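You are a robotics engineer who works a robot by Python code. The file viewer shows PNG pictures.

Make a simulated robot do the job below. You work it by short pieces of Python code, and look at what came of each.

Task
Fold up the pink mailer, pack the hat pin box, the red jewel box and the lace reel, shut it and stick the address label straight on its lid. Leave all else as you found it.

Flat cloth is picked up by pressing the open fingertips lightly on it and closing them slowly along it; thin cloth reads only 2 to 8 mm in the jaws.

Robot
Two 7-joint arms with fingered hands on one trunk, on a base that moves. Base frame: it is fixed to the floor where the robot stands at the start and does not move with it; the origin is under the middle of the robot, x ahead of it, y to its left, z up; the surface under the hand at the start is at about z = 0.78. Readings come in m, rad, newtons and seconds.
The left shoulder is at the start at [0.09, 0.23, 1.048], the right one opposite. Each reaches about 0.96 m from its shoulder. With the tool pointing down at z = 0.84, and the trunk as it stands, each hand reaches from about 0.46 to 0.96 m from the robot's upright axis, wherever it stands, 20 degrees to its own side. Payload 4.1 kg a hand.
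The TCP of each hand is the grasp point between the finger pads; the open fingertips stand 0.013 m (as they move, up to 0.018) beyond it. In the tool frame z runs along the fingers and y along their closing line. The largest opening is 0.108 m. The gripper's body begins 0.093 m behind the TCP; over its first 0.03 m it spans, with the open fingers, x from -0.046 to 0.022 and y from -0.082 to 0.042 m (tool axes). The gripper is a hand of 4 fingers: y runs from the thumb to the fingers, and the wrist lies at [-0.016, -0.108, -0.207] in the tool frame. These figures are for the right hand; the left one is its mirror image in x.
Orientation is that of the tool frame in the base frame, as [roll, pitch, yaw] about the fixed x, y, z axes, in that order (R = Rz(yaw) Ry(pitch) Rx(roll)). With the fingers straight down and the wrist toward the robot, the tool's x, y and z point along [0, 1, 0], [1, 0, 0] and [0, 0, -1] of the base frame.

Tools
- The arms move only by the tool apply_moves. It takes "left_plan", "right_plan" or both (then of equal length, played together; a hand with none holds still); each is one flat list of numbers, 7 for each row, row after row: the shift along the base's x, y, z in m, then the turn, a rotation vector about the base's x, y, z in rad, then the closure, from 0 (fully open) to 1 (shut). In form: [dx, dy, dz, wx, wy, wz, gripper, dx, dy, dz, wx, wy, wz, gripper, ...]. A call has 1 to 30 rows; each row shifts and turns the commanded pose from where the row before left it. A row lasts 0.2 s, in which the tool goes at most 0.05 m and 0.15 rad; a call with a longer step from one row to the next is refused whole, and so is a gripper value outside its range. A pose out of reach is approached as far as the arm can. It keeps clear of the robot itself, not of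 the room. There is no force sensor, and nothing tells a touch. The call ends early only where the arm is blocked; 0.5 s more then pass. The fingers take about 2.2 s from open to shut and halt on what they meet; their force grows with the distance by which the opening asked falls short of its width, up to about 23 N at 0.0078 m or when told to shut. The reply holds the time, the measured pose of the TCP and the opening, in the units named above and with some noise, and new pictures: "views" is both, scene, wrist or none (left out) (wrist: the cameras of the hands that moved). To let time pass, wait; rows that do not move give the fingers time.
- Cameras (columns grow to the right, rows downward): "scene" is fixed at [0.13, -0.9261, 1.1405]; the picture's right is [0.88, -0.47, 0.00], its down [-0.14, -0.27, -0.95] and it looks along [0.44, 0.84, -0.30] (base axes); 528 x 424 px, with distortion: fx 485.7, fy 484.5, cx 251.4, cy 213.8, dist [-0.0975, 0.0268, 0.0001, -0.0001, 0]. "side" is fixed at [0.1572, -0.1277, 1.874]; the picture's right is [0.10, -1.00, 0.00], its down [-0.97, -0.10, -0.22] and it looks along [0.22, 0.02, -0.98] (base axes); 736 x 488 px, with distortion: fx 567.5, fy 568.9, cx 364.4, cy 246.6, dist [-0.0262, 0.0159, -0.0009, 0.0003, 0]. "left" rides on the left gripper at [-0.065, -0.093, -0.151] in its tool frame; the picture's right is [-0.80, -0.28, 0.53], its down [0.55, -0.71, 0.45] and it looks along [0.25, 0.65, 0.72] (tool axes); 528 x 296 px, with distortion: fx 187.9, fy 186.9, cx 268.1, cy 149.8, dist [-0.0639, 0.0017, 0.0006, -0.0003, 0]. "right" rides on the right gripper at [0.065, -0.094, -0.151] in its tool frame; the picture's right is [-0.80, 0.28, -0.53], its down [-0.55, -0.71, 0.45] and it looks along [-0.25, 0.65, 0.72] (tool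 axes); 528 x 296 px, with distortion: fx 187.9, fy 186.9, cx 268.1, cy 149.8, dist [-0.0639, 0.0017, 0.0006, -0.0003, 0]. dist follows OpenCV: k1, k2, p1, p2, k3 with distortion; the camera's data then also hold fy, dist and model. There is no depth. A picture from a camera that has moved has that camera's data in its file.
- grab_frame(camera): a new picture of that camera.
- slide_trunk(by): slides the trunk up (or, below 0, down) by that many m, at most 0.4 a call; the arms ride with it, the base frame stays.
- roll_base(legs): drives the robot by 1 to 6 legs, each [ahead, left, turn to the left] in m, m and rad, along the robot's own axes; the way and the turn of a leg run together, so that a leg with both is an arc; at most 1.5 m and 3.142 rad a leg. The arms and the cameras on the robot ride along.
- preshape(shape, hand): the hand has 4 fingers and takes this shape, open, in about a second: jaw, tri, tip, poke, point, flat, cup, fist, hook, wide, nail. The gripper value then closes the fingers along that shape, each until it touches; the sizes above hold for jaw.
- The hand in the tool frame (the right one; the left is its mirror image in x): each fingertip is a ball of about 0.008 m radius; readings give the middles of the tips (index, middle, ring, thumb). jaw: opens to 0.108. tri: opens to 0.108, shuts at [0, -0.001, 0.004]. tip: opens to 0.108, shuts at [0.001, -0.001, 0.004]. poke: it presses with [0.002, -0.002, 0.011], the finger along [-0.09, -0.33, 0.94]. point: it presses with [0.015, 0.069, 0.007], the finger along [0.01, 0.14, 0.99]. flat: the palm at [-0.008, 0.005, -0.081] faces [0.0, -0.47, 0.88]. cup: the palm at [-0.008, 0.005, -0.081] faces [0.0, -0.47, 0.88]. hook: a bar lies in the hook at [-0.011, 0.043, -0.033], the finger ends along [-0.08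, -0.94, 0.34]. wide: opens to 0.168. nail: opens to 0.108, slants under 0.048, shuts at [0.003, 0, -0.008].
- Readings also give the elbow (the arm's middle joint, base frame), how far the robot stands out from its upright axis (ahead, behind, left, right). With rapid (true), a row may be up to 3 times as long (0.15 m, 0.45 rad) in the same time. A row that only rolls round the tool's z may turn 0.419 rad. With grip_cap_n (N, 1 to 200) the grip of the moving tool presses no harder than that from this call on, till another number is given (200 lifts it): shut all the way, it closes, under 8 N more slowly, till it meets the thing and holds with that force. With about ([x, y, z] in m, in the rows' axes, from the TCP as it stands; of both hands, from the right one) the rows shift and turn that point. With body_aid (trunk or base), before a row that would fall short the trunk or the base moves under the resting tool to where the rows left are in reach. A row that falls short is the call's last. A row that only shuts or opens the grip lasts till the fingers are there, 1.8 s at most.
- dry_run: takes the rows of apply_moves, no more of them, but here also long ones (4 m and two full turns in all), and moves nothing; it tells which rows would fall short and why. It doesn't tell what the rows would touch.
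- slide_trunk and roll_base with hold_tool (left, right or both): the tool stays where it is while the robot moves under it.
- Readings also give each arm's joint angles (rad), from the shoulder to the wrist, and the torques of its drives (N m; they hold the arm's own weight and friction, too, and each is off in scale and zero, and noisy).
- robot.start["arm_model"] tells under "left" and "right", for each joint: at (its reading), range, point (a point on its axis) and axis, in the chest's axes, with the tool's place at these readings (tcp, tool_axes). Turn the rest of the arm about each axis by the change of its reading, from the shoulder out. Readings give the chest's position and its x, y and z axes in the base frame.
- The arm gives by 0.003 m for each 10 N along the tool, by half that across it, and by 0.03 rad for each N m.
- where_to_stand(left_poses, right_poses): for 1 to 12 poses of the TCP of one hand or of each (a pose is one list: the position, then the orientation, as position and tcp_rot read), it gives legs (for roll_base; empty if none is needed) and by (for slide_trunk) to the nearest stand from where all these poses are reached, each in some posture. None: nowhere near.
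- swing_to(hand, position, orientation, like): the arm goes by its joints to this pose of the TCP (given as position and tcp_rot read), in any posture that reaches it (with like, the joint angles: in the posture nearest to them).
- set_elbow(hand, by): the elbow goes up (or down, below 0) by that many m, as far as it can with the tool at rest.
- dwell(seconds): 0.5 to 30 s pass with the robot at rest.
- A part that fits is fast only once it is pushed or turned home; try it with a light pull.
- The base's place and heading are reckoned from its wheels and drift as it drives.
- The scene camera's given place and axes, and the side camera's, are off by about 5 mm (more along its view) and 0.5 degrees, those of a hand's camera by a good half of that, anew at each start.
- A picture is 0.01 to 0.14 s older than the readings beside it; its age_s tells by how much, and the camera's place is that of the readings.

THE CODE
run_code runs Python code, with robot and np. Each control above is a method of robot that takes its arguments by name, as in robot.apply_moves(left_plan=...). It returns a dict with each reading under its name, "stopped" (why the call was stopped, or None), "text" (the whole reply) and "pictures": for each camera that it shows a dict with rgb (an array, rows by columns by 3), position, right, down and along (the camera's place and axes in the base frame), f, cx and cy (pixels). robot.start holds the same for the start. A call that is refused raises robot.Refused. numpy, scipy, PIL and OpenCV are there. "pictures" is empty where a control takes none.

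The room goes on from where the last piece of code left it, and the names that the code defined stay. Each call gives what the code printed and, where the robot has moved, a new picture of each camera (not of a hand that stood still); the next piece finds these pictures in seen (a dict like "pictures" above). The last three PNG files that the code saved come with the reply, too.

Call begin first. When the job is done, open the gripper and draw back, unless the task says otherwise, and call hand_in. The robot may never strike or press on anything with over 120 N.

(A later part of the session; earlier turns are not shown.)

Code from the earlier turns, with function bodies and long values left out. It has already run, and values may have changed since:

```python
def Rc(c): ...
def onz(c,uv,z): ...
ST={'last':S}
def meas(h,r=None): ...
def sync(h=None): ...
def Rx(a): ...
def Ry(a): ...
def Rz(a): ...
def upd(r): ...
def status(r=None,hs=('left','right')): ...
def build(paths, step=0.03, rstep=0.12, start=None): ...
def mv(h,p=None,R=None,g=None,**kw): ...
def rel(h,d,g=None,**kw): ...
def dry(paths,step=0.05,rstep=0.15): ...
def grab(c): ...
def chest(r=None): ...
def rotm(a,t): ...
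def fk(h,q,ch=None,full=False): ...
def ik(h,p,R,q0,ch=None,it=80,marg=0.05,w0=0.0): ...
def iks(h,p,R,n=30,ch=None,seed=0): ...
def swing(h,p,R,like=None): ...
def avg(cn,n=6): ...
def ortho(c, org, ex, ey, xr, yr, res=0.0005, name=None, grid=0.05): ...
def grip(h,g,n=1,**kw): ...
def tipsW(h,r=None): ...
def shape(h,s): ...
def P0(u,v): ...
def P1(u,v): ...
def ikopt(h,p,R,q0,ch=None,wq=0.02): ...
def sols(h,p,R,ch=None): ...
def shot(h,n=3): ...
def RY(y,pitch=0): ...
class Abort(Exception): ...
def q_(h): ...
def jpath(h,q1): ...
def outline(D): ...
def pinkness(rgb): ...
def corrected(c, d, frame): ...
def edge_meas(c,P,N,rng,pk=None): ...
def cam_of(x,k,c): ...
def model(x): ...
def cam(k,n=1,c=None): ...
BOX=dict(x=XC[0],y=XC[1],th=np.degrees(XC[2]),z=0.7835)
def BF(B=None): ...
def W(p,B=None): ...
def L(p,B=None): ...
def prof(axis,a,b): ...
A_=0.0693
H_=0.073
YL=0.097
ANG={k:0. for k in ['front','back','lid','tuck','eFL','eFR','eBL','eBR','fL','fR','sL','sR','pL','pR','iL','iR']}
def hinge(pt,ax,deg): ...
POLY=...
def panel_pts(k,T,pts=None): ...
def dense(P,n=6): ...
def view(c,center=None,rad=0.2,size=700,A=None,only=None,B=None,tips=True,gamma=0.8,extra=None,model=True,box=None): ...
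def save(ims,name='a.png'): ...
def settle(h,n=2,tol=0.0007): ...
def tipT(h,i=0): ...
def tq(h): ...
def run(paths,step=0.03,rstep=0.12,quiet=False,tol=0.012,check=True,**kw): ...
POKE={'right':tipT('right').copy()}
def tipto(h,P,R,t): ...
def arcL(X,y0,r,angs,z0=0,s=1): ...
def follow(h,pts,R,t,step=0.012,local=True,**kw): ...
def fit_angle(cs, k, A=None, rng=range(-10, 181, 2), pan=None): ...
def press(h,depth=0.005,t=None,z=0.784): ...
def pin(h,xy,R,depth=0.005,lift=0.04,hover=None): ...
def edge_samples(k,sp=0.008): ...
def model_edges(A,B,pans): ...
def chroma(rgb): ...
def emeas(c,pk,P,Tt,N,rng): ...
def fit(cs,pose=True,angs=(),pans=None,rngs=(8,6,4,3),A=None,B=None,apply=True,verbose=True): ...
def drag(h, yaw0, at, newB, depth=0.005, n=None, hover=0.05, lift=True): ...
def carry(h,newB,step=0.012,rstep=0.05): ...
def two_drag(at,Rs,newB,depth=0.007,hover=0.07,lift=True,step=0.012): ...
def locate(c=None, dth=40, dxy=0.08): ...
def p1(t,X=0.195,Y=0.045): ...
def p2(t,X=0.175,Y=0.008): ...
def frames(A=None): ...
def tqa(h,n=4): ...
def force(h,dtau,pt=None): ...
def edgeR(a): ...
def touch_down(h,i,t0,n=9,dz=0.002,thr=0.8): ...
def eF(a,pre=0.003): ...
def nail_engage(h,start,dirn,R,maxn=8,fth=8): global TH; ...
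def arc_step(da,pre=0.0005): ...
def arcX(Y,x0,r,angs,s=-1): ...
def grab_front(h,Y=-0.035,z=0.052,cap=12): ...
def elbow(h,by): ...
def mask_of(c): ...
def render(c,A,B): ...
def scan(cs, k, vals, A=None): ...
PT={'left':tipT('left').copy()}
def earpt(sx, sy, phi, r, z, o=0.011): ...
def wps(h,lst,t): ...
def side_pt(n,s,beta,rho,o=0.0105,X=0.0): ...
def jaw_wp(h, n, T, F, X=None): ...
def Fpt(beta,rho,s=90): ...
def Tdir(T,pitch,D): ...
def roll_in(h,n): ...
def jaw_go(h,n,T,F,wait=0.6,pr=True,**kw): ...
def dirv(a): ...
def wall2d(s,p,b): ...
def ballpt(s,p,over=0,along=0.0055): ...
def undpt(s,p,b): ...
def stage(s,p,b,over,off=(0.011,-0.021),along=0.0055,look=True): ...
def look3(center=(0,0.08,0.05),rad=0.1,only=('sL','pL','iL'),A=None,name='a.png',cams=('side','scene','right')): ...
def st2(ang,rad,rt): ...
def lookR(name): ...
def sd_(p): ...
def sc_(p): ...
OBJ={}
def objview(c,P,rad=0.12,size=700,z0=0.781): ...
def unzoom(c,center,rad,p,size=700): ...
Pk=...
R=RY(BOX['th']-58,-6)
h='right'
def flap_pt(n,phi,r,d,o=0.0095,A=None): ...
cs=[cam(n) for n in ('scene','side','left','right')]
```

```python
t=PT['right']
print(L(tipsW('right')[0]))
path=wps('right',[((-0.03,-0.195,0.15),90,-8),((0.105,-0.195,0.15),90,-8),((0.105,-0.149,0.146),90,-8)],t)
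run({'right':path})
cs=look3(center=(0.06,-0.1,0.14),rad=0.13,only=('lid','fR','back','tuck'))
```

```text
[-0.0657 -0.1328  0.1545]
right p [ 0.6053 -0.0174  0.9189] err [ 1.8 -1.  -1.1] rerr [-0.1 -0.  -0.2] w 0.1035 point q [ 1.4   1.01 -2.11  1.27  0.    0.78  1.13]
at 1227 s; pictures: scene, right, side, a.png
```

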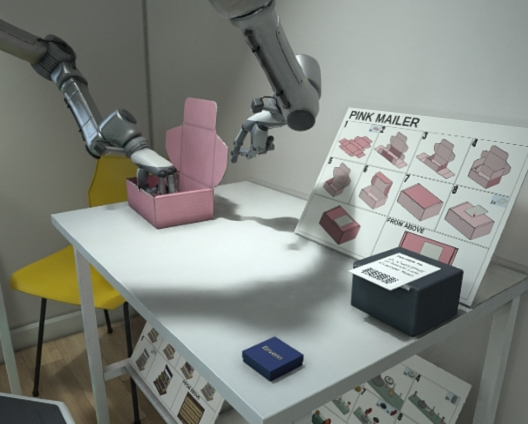

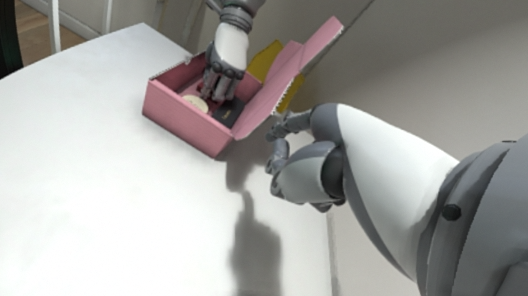

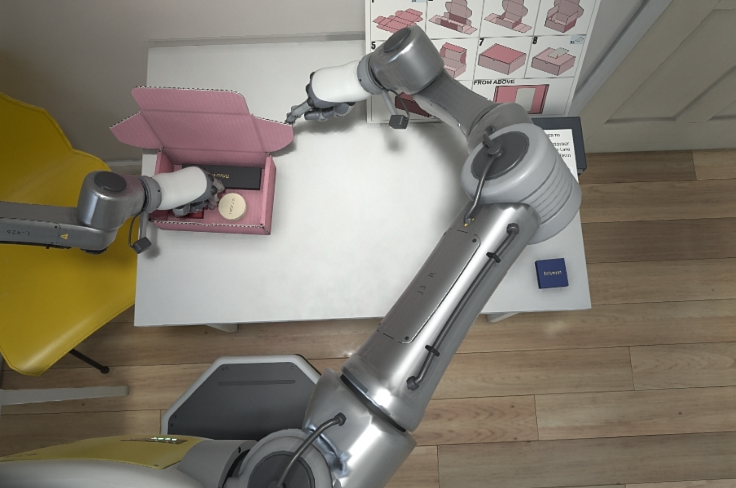

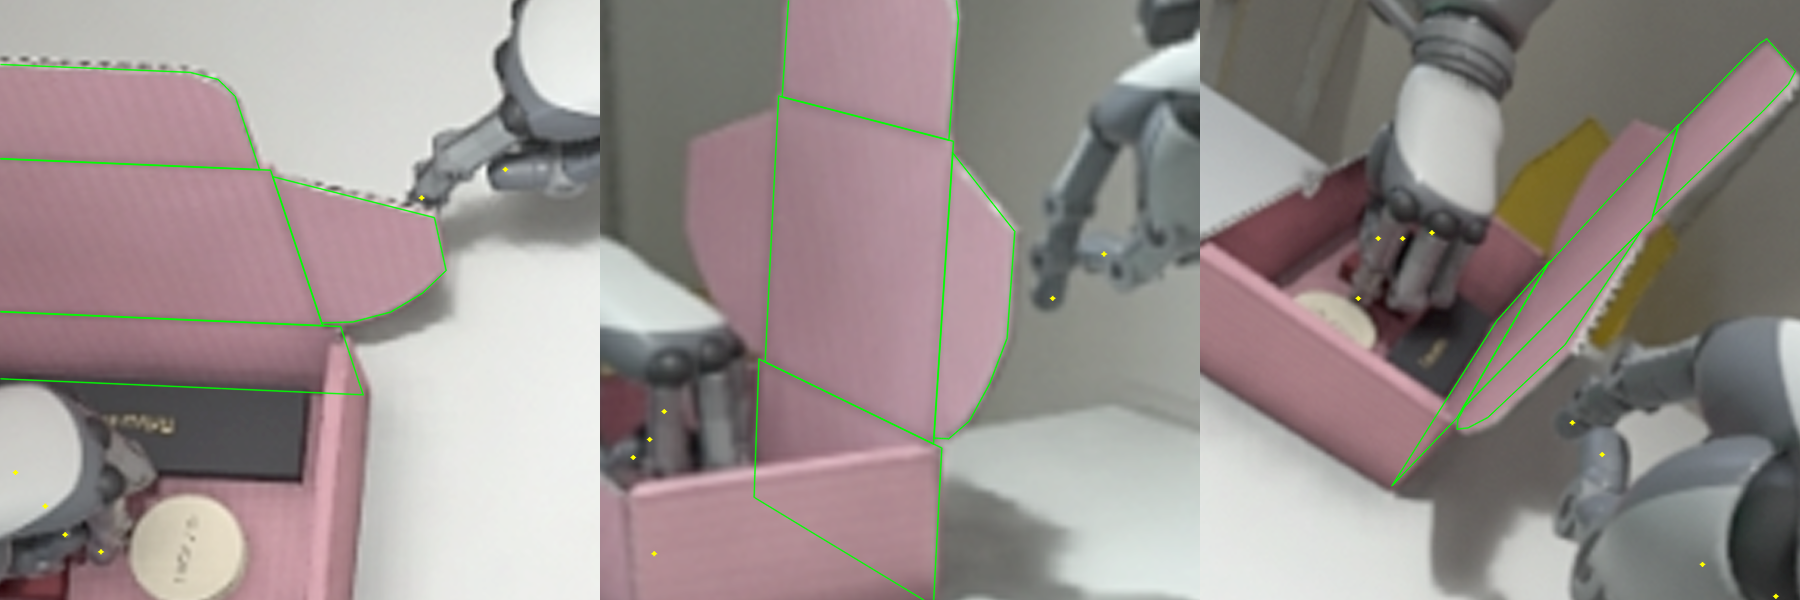

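```python
t=PT['right']
lst=[(flap_pt('R',ph,0.048,0.075,A={'lid':l}),90,-8) for ph,l in [(0,0),(10,2),(25,4),(40,5),(55,5)]]
print(np.round([l[0] for l in lst],3))
run({'right':wps('right',lst,t)},step=0.008)
cs=[cam(k,2) for k in ('side','scene','right')]
fit(cs[:2],angs=('back','lid','fR','fL'),A={'fR':45,'lid':5},pans=['back','lid','tuck','fR','fL','front','sR','pR','sL'],rngs=(10,8,6,4,3))
save([view(c,center=W((0.05,-0.08,0.14)),rad=0.15,only=['lid','fR','back','tuck','sR'],size=600) for c in cs],'a.png')
print(L(tipsW('right')[0]))
```

```text
[[ 0.091 -0.145  0.147]
 [ 0.08  -0.146  0.148]
 [ 0.065 -0.145  0.148]
 [ 0.052 -0.14   0.148]
 [ 0.042 -0.132  0.148]]
right p [ 0.5411 -0.0038  0.921 ] err [ 1.8 -1.1 -0.7] rerr [-0.1 -0.1 -0.6] w 0.1035 point q [ 1.4   1.11 -2.1   1.56 -0.05  0.58  1.14]
fit n [144, 181] med 0.22 {'x': 0.4729, 'y': 0.1947, 'th': 2.5417, 'z': 0.7835} {'back': 90.5, 'lid': 14.9, 'fR': 20.8, 'fL': 21.5}
[ 0.0452 -0.1359  0.146 ]
at 1230 s; pictures: scene, right, side, a.png
```

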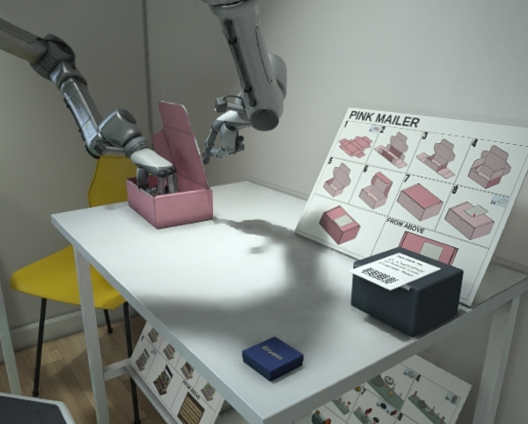

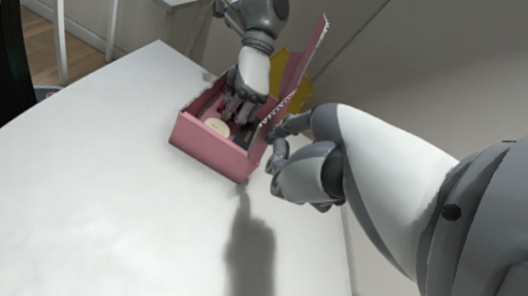

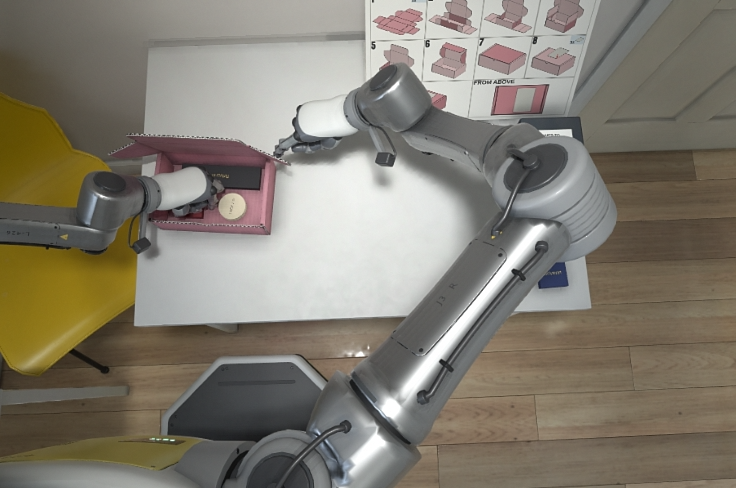

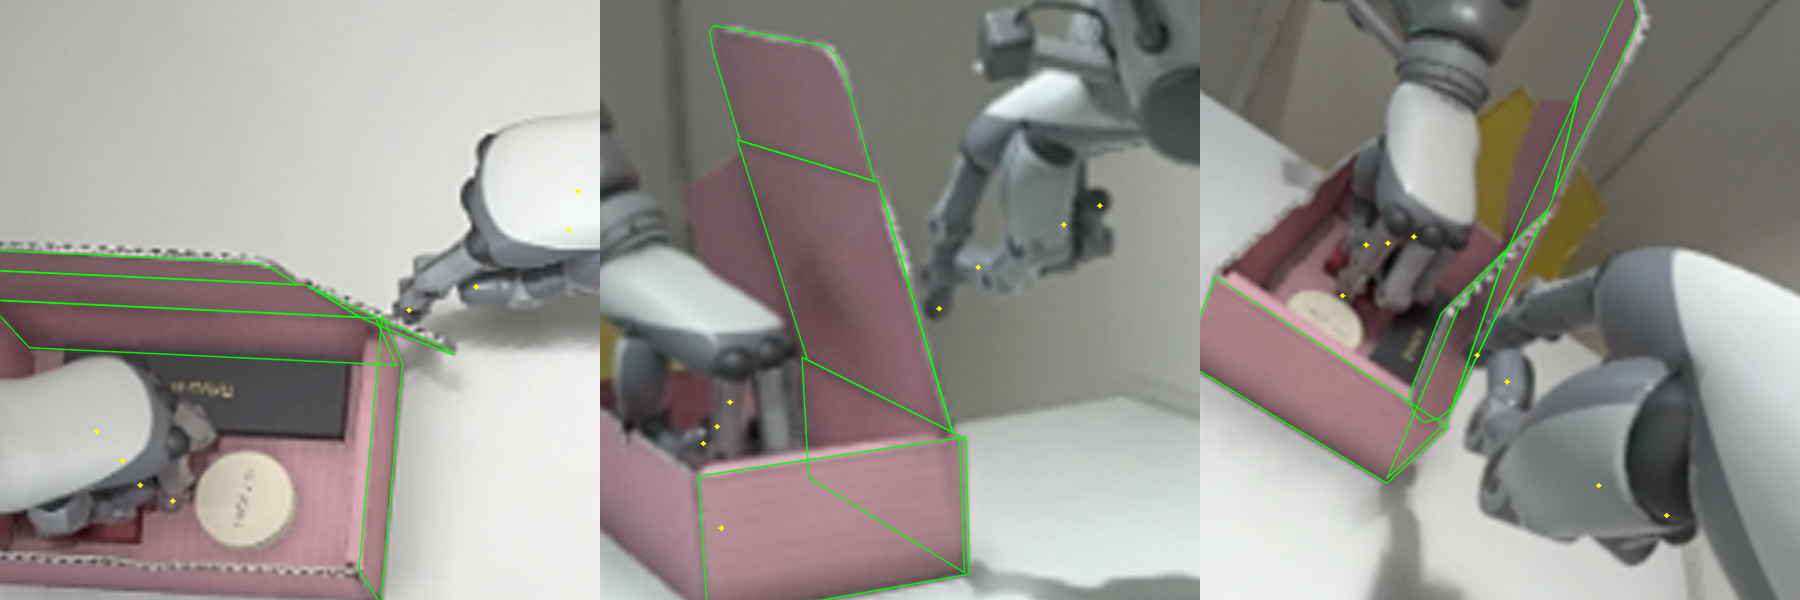

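```python
t=PT['right']
lst=[(flap_pt('R',ph,r,d,A={'lid':l,'back':90}),90,-8) for ph,l,r,d in [(12,10,0.047,0.06),(14,10,0.048,0.05),(25,12,0.048,0.05),(40,12,0.048,0.05),(55,12,0.048,0.05),(68,12,0.048,0.05)]]
print(np.round([l[0] for l in lst],3))
run({'right':wps('right',lst,t)},step=0.008)
cs=[cam(k,2) for k in ('side','scene','right')]
fit(cs[:2],angs=('back','lid','fR','fL'),A={'fR':55,'lid':13},pans=['back','lid','tuck','fR','fL','front','sR','pR','sL'],rngs=(10,8,6,4,3))
save([view(c,center=W((0.05,-0.08,0.14)),rad=0.15,only=['lid','fR','back','tuck','sR'],size=600) for c in cs],'a.png')
print(L(tipsW('right')[0]))
```

```text
[[ 0.058 -0.145  0.132]
 [ 0.058 -0.146  0.122]
 [ 0.047 -0.145  0.119]
 [ 0.036 -0.14   0.117]
 [ 0.026 -0.132  0.115]
 [ 0.019 -0.124  0.113]]
right p [0.517  0.005  0.8875] err [ 1.4 -0.   0.1] rerr [-0.   0.1 -0. ] w 0.0 point q [ 1.32  1.1  -2.07  1.6  -0.06  0.5   1.1 ]
fit n [169, 166] med 0.23 {'x': 0.4729, 'y': 0.1943, 'th': 2.658, 'z': 0.7835} {'back': 89.6, 'lid': 10.0, 'fR': 66.0, 'fL': 21.8}
[ 0.0192 -0.1248  0.1136]
at 1233 s; pictures: scene, right, side, a.png
```

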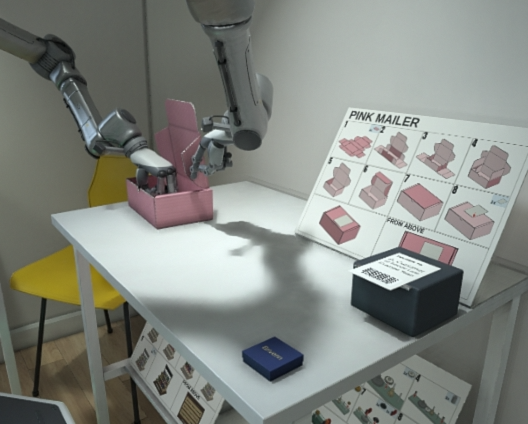

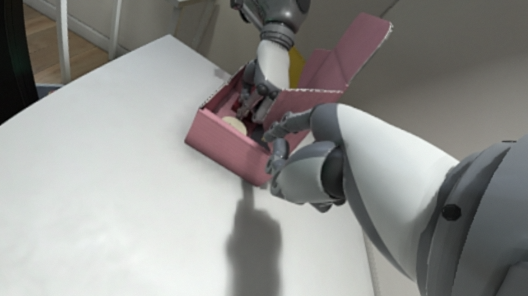

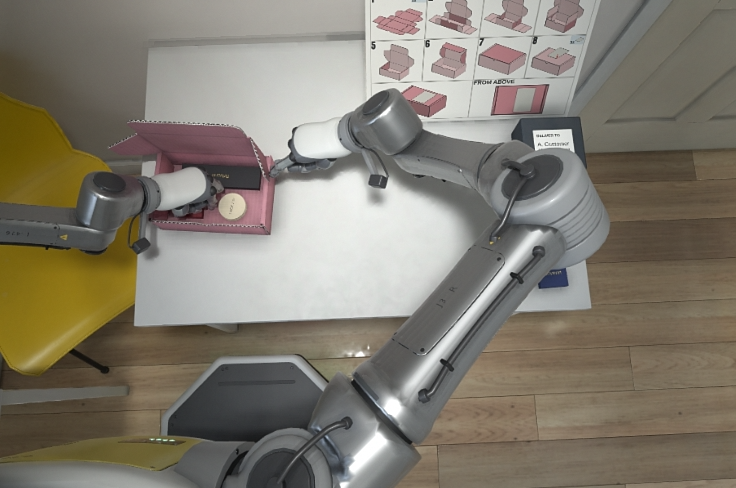

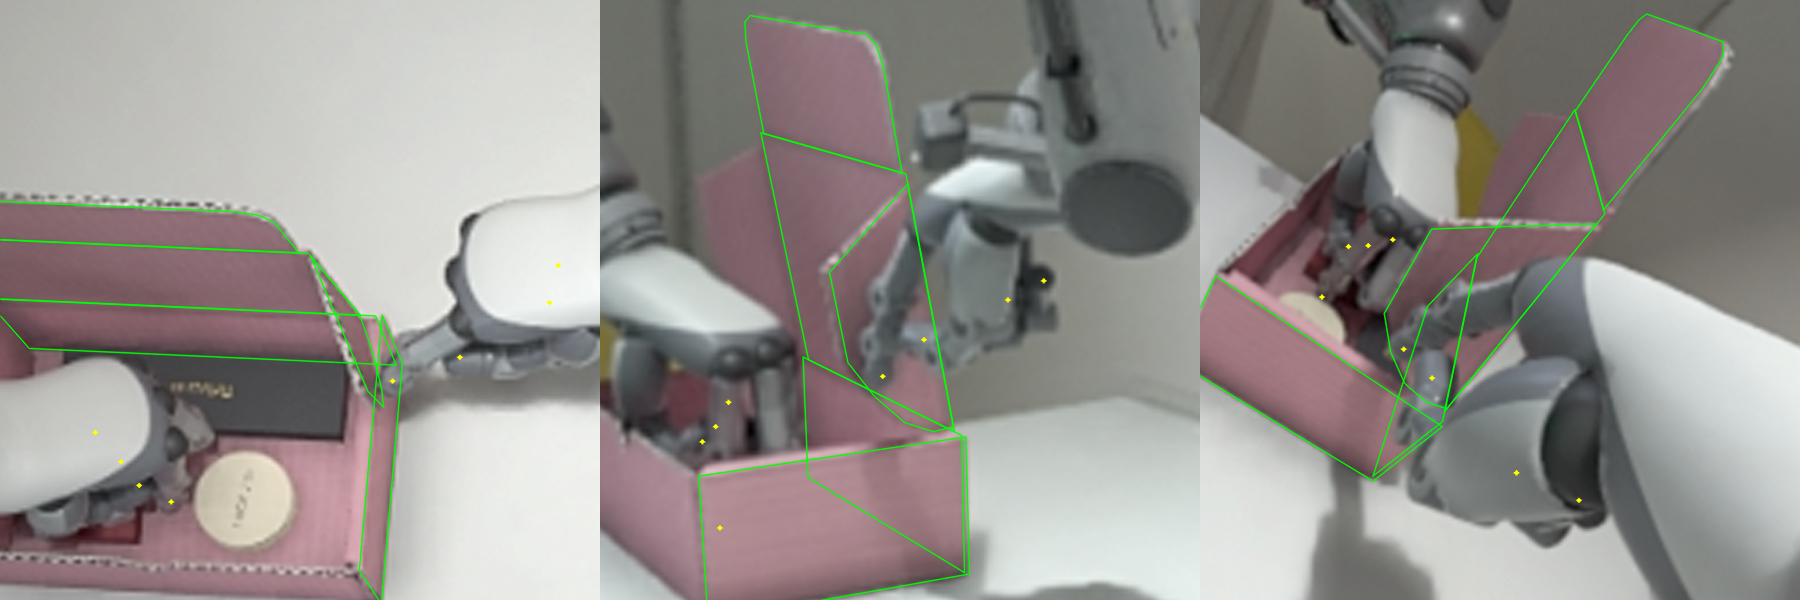

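```python
t=PT['right']
lst=[(flap_pt('R',ph,0.048,d,A={'lid':l,'back':b}),y,-8) for ph,l,b,d,y in [(78,9,89,0.052,88),(90,7,88,0.055,84),(102,5,87,0.055,78),(112,3,86,0.055,72)]]
print(np.round([l[0] for l in lst],3))
run({'right':wps('right',lst,t)},step=0.008)
cs=[cam(k,2) for k in ('side','scene','right')]
fit(cs[:2],angs=('back','lid','fR','fL'),A={'fR':110,'lid':3,'back':86},pans=['back','lid','tuck','fR','fL','front','sR','pR','sL'],rngs=(10,8,6,4,3))
save([view(c,center=W((0.05,-0.08,0.14)),rad=0.15,only=['lid','fR','back','tuck','sR'],size=600) for c in cs],'a.png')
print(L(tipsW('right')[0]))
```

```text
[[ 0.019 -0.116  0.118]
 [ 0.019 -0.107  0.124]
 [ 0.022 -0.096  0.126]
 [ 0.027 -0.088  0.129]]
right p [0.5027 0.037  0.9031] err [ 1.5 -1.6  0.5] rerr [-0.   0.1  0. ] w 0.0 point q [ 1.3   1.15 -2.    1.85 -0.01  0.1   1.26]
fit n [155, 140] med 0.20 {'x': 0.4729, 'y': 0.1942, 'th': 2.6783, 'z': 0.7835} {'back': 86.7, 'lid': -1.1, 'fR': 119.1, 'fL': 21.7}
[ 0.0304 -0.0882  0.1289]
at 1235 s; pictures: scene, right, side, a.png
```

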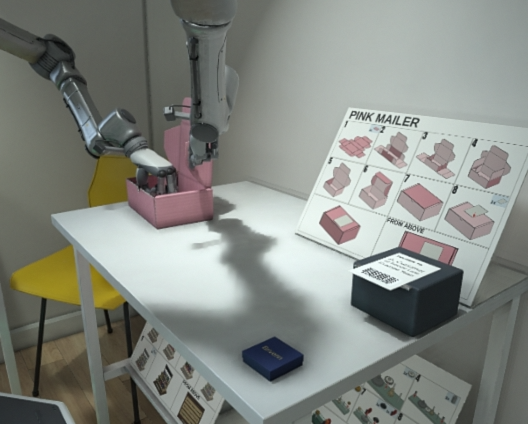

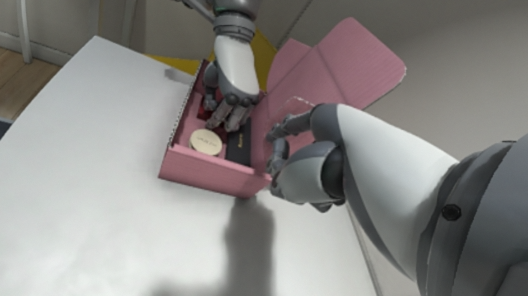

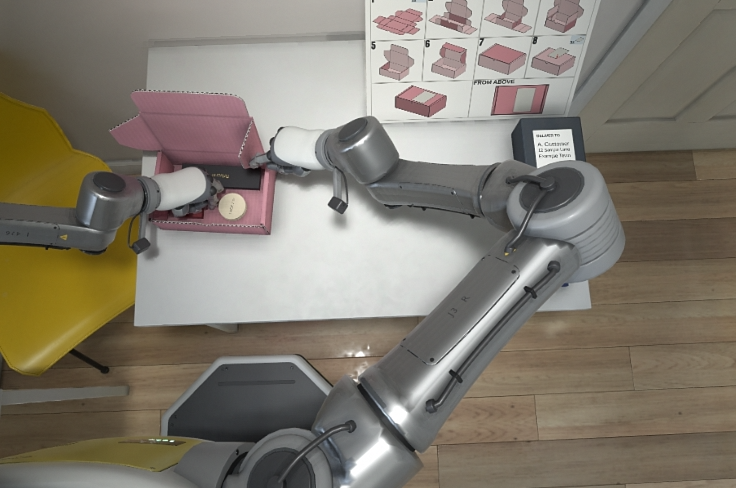

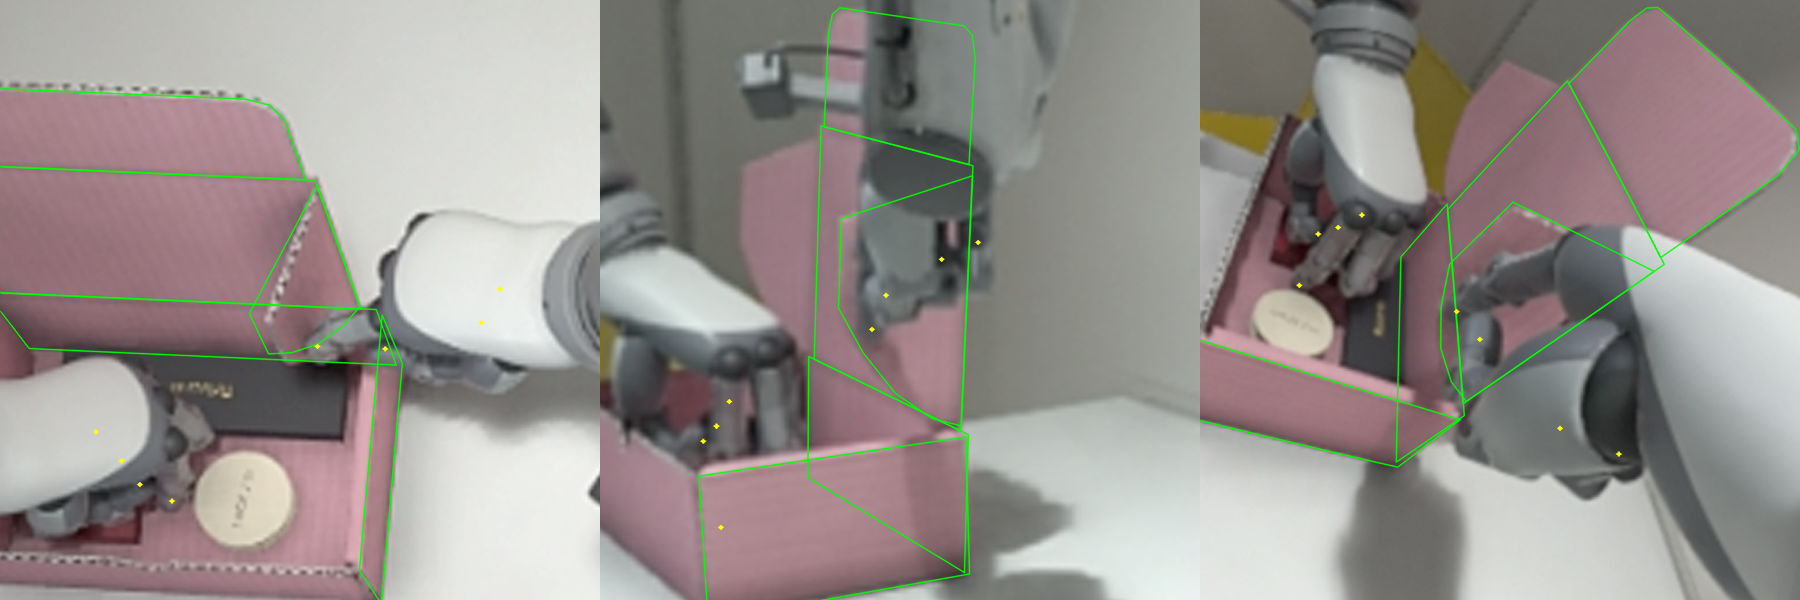

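```python
fit(cs[:2],pose=False,angs=('fR',),A={'fR':108},pans=['fR'],rngs=(3,2,2))
t=PT['right']
lst=[(flap_pt('R',ph,0.047,d,A={'lid':l,'back':b}),y,-8) for ph,l,b,d,y in [(120,-2,86,0.055,68),(130,-3,85,0.055,64)]]
print(np.round([l[0] for l in lst],3))
run({'right':wps('right',lst,t)},step=0.008)
cs=[cam(k,2) for k in ('side','scene','right')]
fit(cs[:2],angs=('back','lid','fL'),A={'lid':-5,'back':84},pans=['back','lid','tuck','fL','front','sR','pR','sL'],rngs=(8,6,4,3))
ANG['fR']=128
save([view(c,center=W((0.05,-0.08,0.14)),rad=0.15,only=['lid','fR','back','tuck','sR'],size=600) for c in cs],'a.png')
print(L(tipsW('right')[0]))
```

```text
fit n [17, 7] med 0.15 {'x': 0.4729, 'y': 0.1942, 'th': 2.6783, 'z': 0.7835} {'fR': 107.8}
[[ 0.035 -0.082  0.132]
 [ 0.042 -0.074  0.133]]
right p [0.5055 0.0528 0.9057] err [ 0.3 -1.1 -1.3] rerr [ 0.   0.4 -0.1] w 0.1035 point q [ 1.28  1.14 -1.96  1.91  0.02 -0.08  1.33]
fit n [136, 123] med 0.18 {'x': 0.473, 'y': 0.1945, 'th': 2.6879, 'z': 0.7835} {'back': 84.0, 'lid': -2.5, 'fL': 21.1}
[ 0.041  -0.0782  0.132 ]
at 1237 s; pictures: scene, right, side, a.png
```

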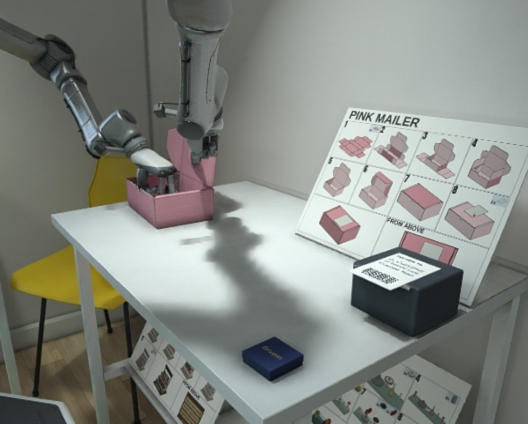

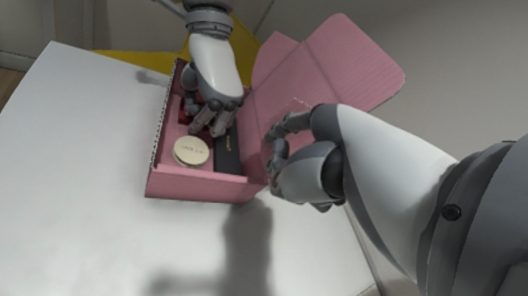

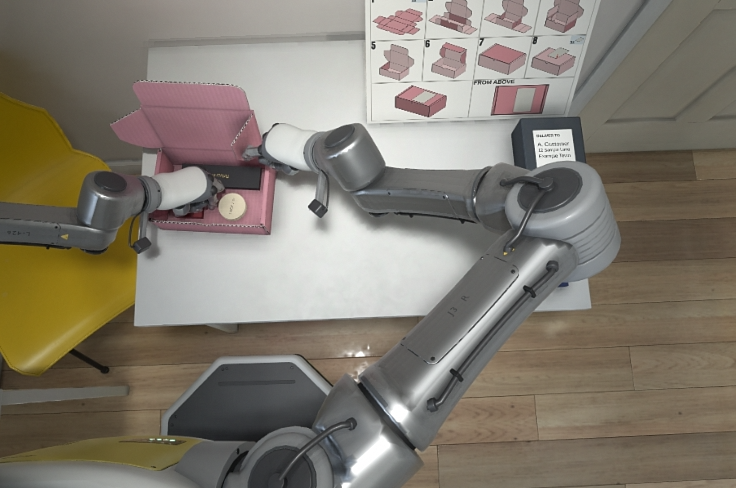

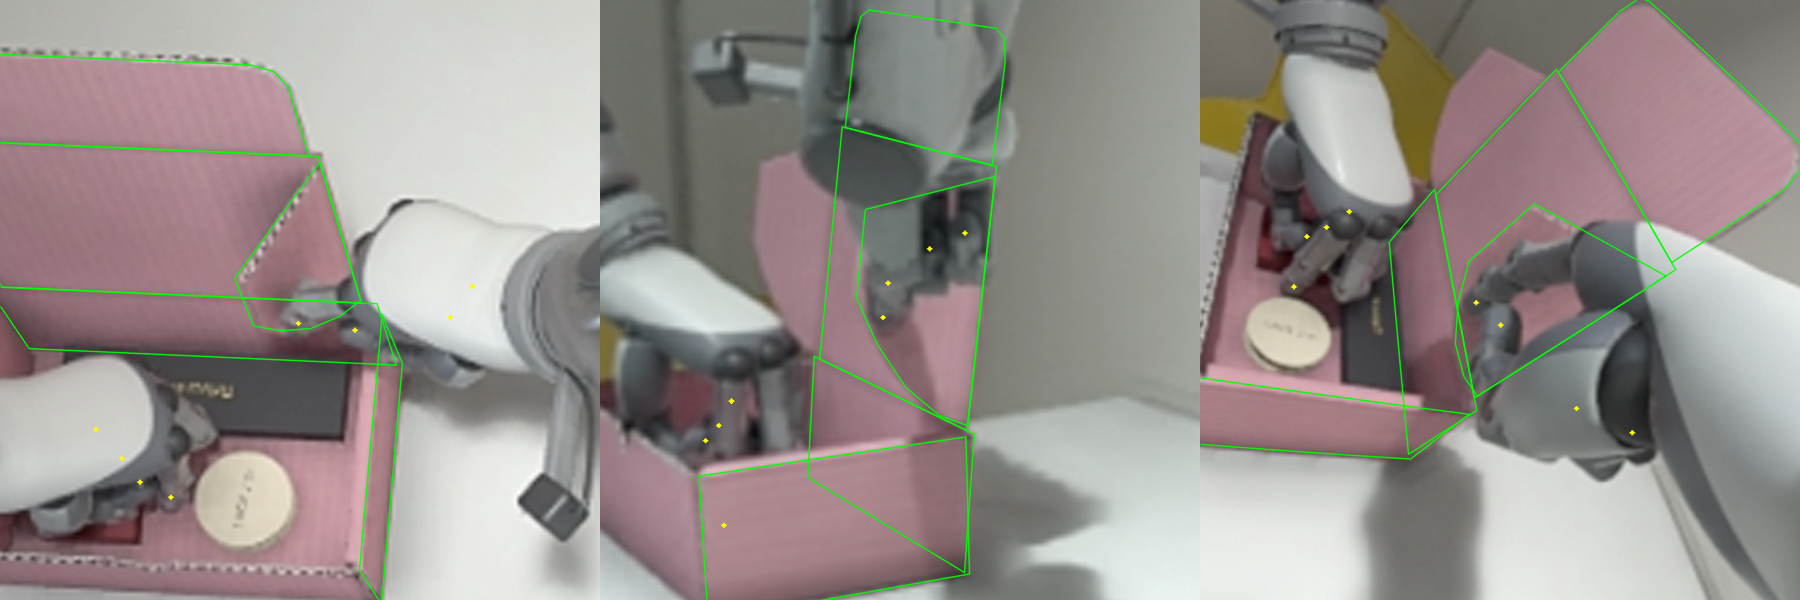

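```python
fit(cs[:1],pose=False,angs=('fR',),A={'fR':125},pans=['fR'],rngs=(3,2,2))
t=PT['right']
lst=[(flap_pt('R',ph,0.047,d,A={'lid':l,'back':b}),y,-8) for ph,l,b,d,y in [(140,-4,83.5,0.055,60)]]
print(np.round([l[0] for l in lst],3))
run({'right':wps('right',lst,t)},step=0.006)
cs=[cam(k,2) for k in ('side','scene')]
fit(cs[:2],angs=('back','lid','fL'),A={'lid':-5,'back':84},pans=['back','lid','tuck','fL','front','sR','pR','sL'],rngs=(8,6,4,3))
fit(cs[:1],pose=False,angs=('fR',),A={'fR':134},pans=['fR'],rngs=(3,2,2))
im1=view(cs[0],center=W((0.05,-0.08,0.14)),rad=0.15,only=['lid','fR','back','tuck','sR'],size=600)
lst=[(flap_pt('R',ph,0.047,d,A={'lid':l,'back':b}),y,-8) for ph,l,b,d,y in [(125,-2,85,0.055,66),(110,0,85,0.055,72),(95,0,85,0.055,80),(80,0,85,0.055,85)]]+[((0.025,-0.16,0.135),90,-8)]
run({'right':wps('right',lst,t)},step=0.012)
cs=[cam(k,2) for k in ('side','scene','right')]
fit(cs[:2],angs=('back','lid','fL'),A={'lid':0,'back':85},pans=['back','lid','tuck','fL','front','sR','pR','sL'],rngs=(8,6,4,3))
fit(cs[:1],pose=False,angs=('fR',),A={'fR':93},pans=['fR'],rngs=(4,3,2))
save([im1]+[view(c,center=W((0.05,-0.08,0.14)),rad=0.15,only=['lid','fR','back','tuck','sR'],size=600) for c in cs[:2]],'a.png')
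```

```text
fit n [12] med 0.34 {'x': 0.473, 'y': 0.1945, 'th': 2.6879, 'z': 0.7835} {'fR': 125.0}
[[ 0.051 -0.067  0.133]]
right p [0.5081 0.0606 0.9073] err [-1.3 -2.1 -0.1] rerr [-0.1  0.1 -0.2] w 0.0002 point q [ 1.26  1.13 -1.94  1.94  0.04 -0.17  1.37]
fit n [138, 133] med 0.17 {'x': 0.473, 'y': 0.1945, 'th': 2.7178, 'z': 0.7835} {'back': 84.1, 'lid': -6.8, 'fL': 20.9}
fit n [9] med 0.43 {'x': 0.473, 'y': 0.1945, 'th': 2.7178, 'z': 0.7835} {'fR': 134.0}
right p [ 0.5261 -0.0322  0.9093] err [ 2.  -1.2  0.3] rerr [-0.2 -0.1 -0.3] w 0.1035 point q [ 1.36  1.16 -2.1   1.58 -0.06  0.59  1.08]
fit n [155, 153] med 0.22 {'x': 0.473, 'y': 0.1941, 'th': 2.7788, 'z': 0.7835} {'back': 84.2, 'lid': -1.5, 'fL': 20.5}
fit n [16] med 0.27 {'x': 0.473, 'y': 0.1941, 'th': 2.7788, 'z': 0.7835} {'fR': 87.2}
at 1240 s; pictures: scene, right, side, a.png
```

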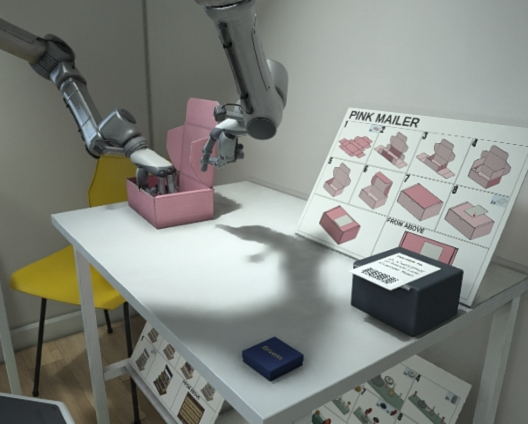

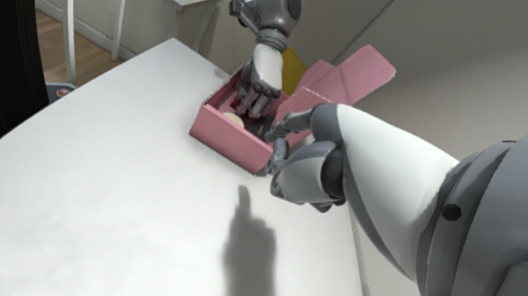

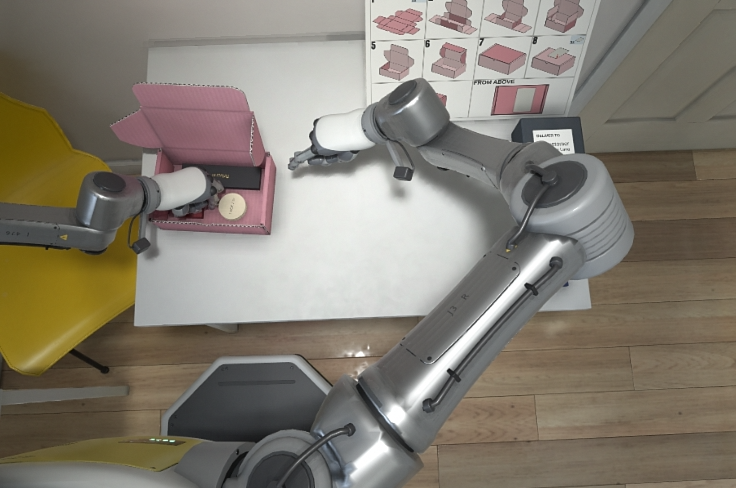

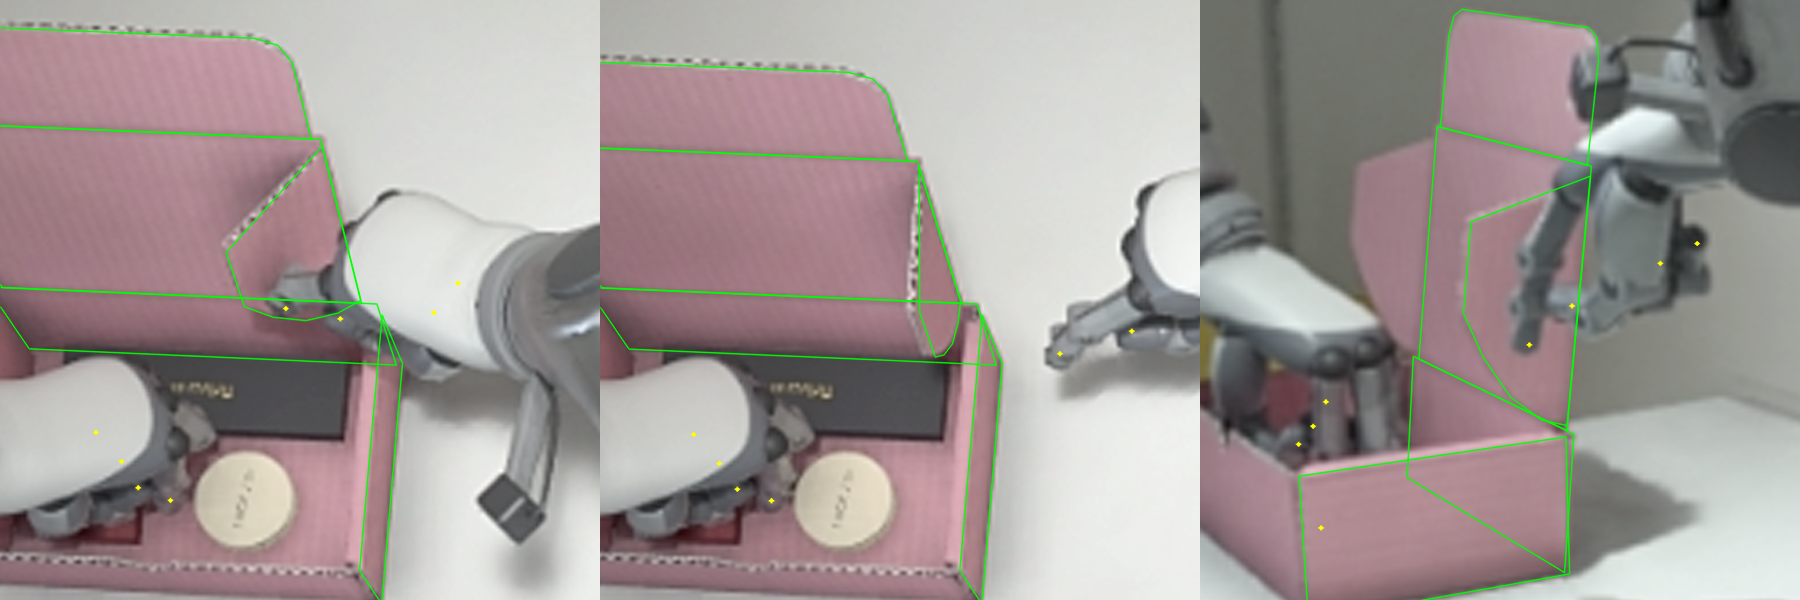

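```python
t=PT['right']
lst=[(flap_pt('R',ph,0.047,d,A={'lid':l,'back':b}),y,-8) for ph,l,b,d,y in [(80,0,85,0.055,86),(95,0,85,0.055,80),(110,-1,85,0.055,72),(125,-2,85,0.055,66),(140,-4,83.5,0.055,60),(146,-8,83.5,0.055,55)]]
print(np.round([l[0] for l in lst],3))
run({'right':wps('right',lst,t)},step=0.008)
cs=[cam(k,2) for k in ('side','scene')]
fit(cs[:2],angs=('back','lid','fL'),A={'lid':-9,'back':84},pans=['back','lid','tuck','fL','front','sR','pR','sL'],rngs=(8,6,4,3))
fit(cs[:1],pose=False,angs=('fR',),A={'fR':140},pans=['fR'],rngs=(3,2,2))
im1=view(cs[0],center=W((0.05,-0.08,0.14)),rad=0.15,only=['lid','fR','back','tuck','sR'],size=600)
lst=[(flap_pt('R',ph,0.047,d,A={'lid':l,'back':b}),y,-8) for ph,l,b,d,y in [(138,-4,84,0.055,60),(125,-2,85,0.055,66),(110,0,85,0.055,72),(95,0,85,0.055,80),(80,0,85,0.055,85)]]+[((0.025,-0.16,0.135),90,-8)]
run({'right':wps('right',lst,t)},step=0.012)
cs=[cam(k,2) for k in ('side','scene','right')]
fit(cs[:2],angs=('back','lid','fL'),A={'lid':0,'back':85},pans=['back','lid','tuck','fL','front','sR','pR','sL'],rngs=(8,6,4,3))
fit(cs[:1],pose=False,angs=('fR',),A={'fR':95},pans=['fR'],rngs=(4,3,2))
save([im1]+[view(c,center=W((0.05,-0.08,0.14)),rad=0.15,only=['lid','fR','back','tuck','sR'],size=600) for c in cs[:2]],'a.png')
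```

```text
[[ 0.036 -0.115  0.131]
 [ 0.033 -0.102  0.132]
 [ 0.034 -0.09   0.132]
 [ 0.039 -0.078  0.133]
 [ 0.051 -0.067  0.133]
 [ 0.058 -0.063  0.134]]
right p [0.5087 0.0672 0.9083] err [-2.6 -1.  -0. ] rerr [-0.3  0.2  0. ] w 0.1035 point q [ 1.25  1.12 -1.92  1.97  0.05 -0.27  1.4 ]
fit n [137, 140] med 0.19 {'x': 0.4731, 'y': 0.1943, 'th': 2.7917, 'z': 0.7835} {'back': 84.0, 'lid': -9.5, 'fL': 20.4}
fit n [7] med 0.37 {'x': 0.4731, 'y': 0.1943, 'th': 2.7917, 'z': 0.7835} {'fR': 140.0}
right p [ 0.5245 -0.0312  0.9071] err [-0.  -0.1 -1.9] rerr [-0.2  0.3 -0.2] w 0.1035 point q [ 1.37  1.16 -2.12  1.58 -0.04  0.6   1.07]
fit n [155, 153] med 0.22 {'x': 0.4731, 'y': 0.194, 'th': 2.7744, 'z': 0.7835} {'back': 83.9, 'lid': -1.4, 'fL': 20.8}
fit n [16] med 0.24 {'x': 0.4731, 'y': 0.194, 'th': 2.7744, 'z': 0.7835} {'fR': 93.7}
at 1247 s; pictures: scene, side, a.png
```

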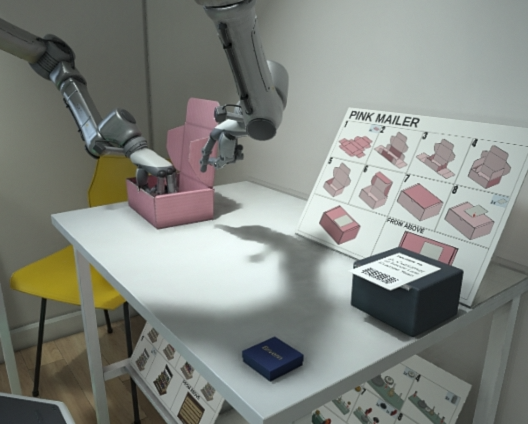

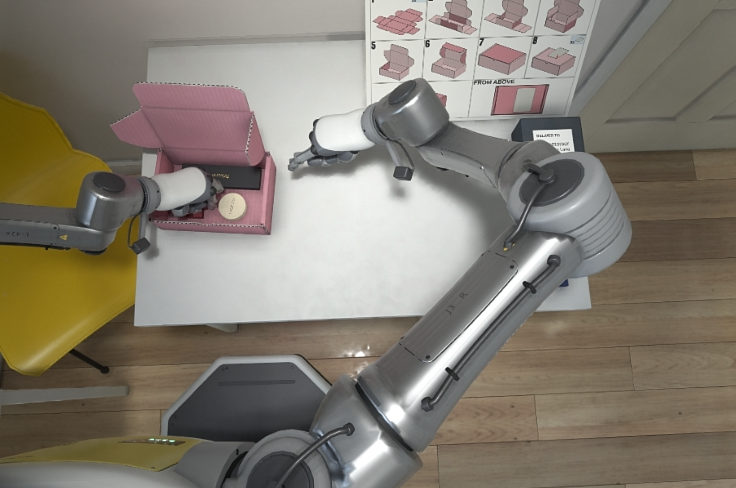

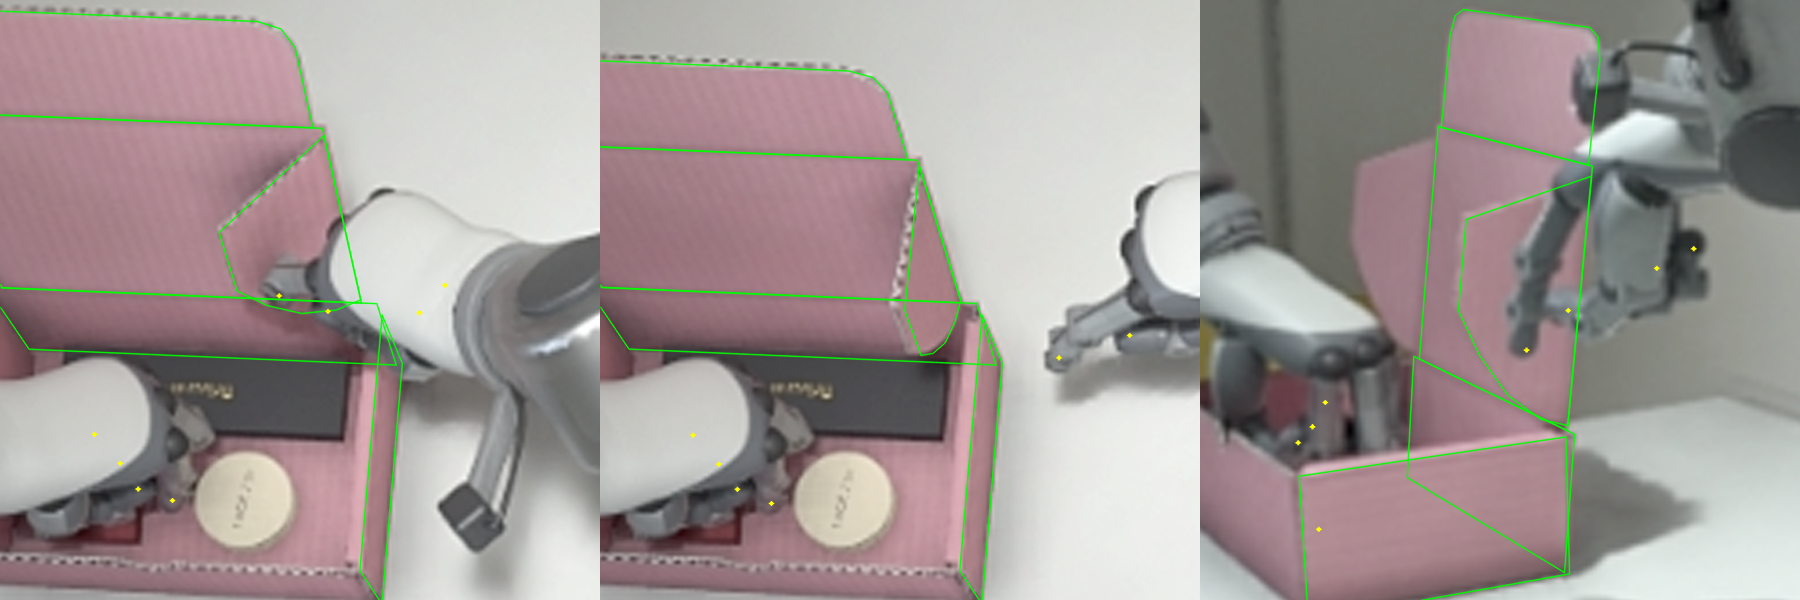

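```python
print(OBJ)
print(np.round(ST['last']['left_fingertips'],3))
rel('left',(0,0,0.03),tol=0.02,step=0.01)
rel('left',(0,0,0.11))
th=BOX['th']
run({'left':[(W((-0.08,0.22,0.17)),RY(th-85,-8))]})
shape('left','point')
cs=[cam(k,2) for k in ('side','scene','left')]
fit(cs[:2],angs=('back','lid','fL'),pans=['back','lid','tuck','fL','front','sR','pR','sL'],rngs=(6,4,3))
save([view(cs[0],box=(0,60,300,380),size=700,model=False),view(cs[1],box=(0,100,250,360),size=700,model=False)],'a.png')
```

```text
{'black': array([[ 0.5794, -0.2161,  0.7994],
       [ 0.594 , -0.2565,  0.7987],
       [ 0.446 , -0.3094,  0.7981],
       [ 0.4317, -0.268 ,  0.7976]]), 'red': array([[ 0.5098, -0.458 ,  0.7993],
       [ 0.4767, -0.4999,  0.799 ],
       [ 0.4347, -0.467 ,  0.7983],
       [ 0.4671, -0.4251,  0.7989]]), 'label': array([[ 0.6477, -0.4124,  0.8588],
       [ 0.6571, -0.4887,  0.859 ],
       [ 0.5436, -0.5046,  0.8582],
       [ 0.5338, -0.428 ,  0.8586]]), 'reel': array([[ 0.3905, -0.3885,  0.7956]]), 'blue': array([[ 0.4022, -0.4453,  0.7986],
       [ 0.4127, -0.4991,  0.7989],
       [ 0.3602, -0.5085,  0.7992],
       [ 0.3511, -0.4541,  0.7969]])}
[[-0.003 -0.     0.004]
 [ 0.009 -0.004 -0.05 ]
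 [ 0.026 -0.007 -0.06 ]
 [-0.006 -0.003 -0.045]]
left p [0.4547 0.2076 0.8157] err [-0.5 -1.2  0.2] rerr [ 0.1 -0.1  0.2] w 0.0 poke q [ 1.15  0.71 -1.89  1.79  0.1  -0.36  1.26]
left p [0.456  0.2098 0.9243] err [ 0.8  1.  -1.2] rerr [ 0.1 -0.3  0.2] w 0.0 poke q [ 1.41  0.83 -1.95  2.03  0.25 -0.41  1.3 ]
left p [0.3822 0.411  0.9537] err [-0.4  1.1  0.2] rerr [-0.1 -0.  -0.3] w 0.0 poke q [ 1.62  1.25 -2.35  1.97  0.05  0.42  0.95]
fit n [167, 143] med 0.23 {'x': 0.4741, 'y': 0.1936, 'th': 2.771, 'z': 0.7835} {'back': 83.7, 'lid': -0.9, 'fL': 21.6}
at 1254 s; pictures: scene, left, side, a.png
```

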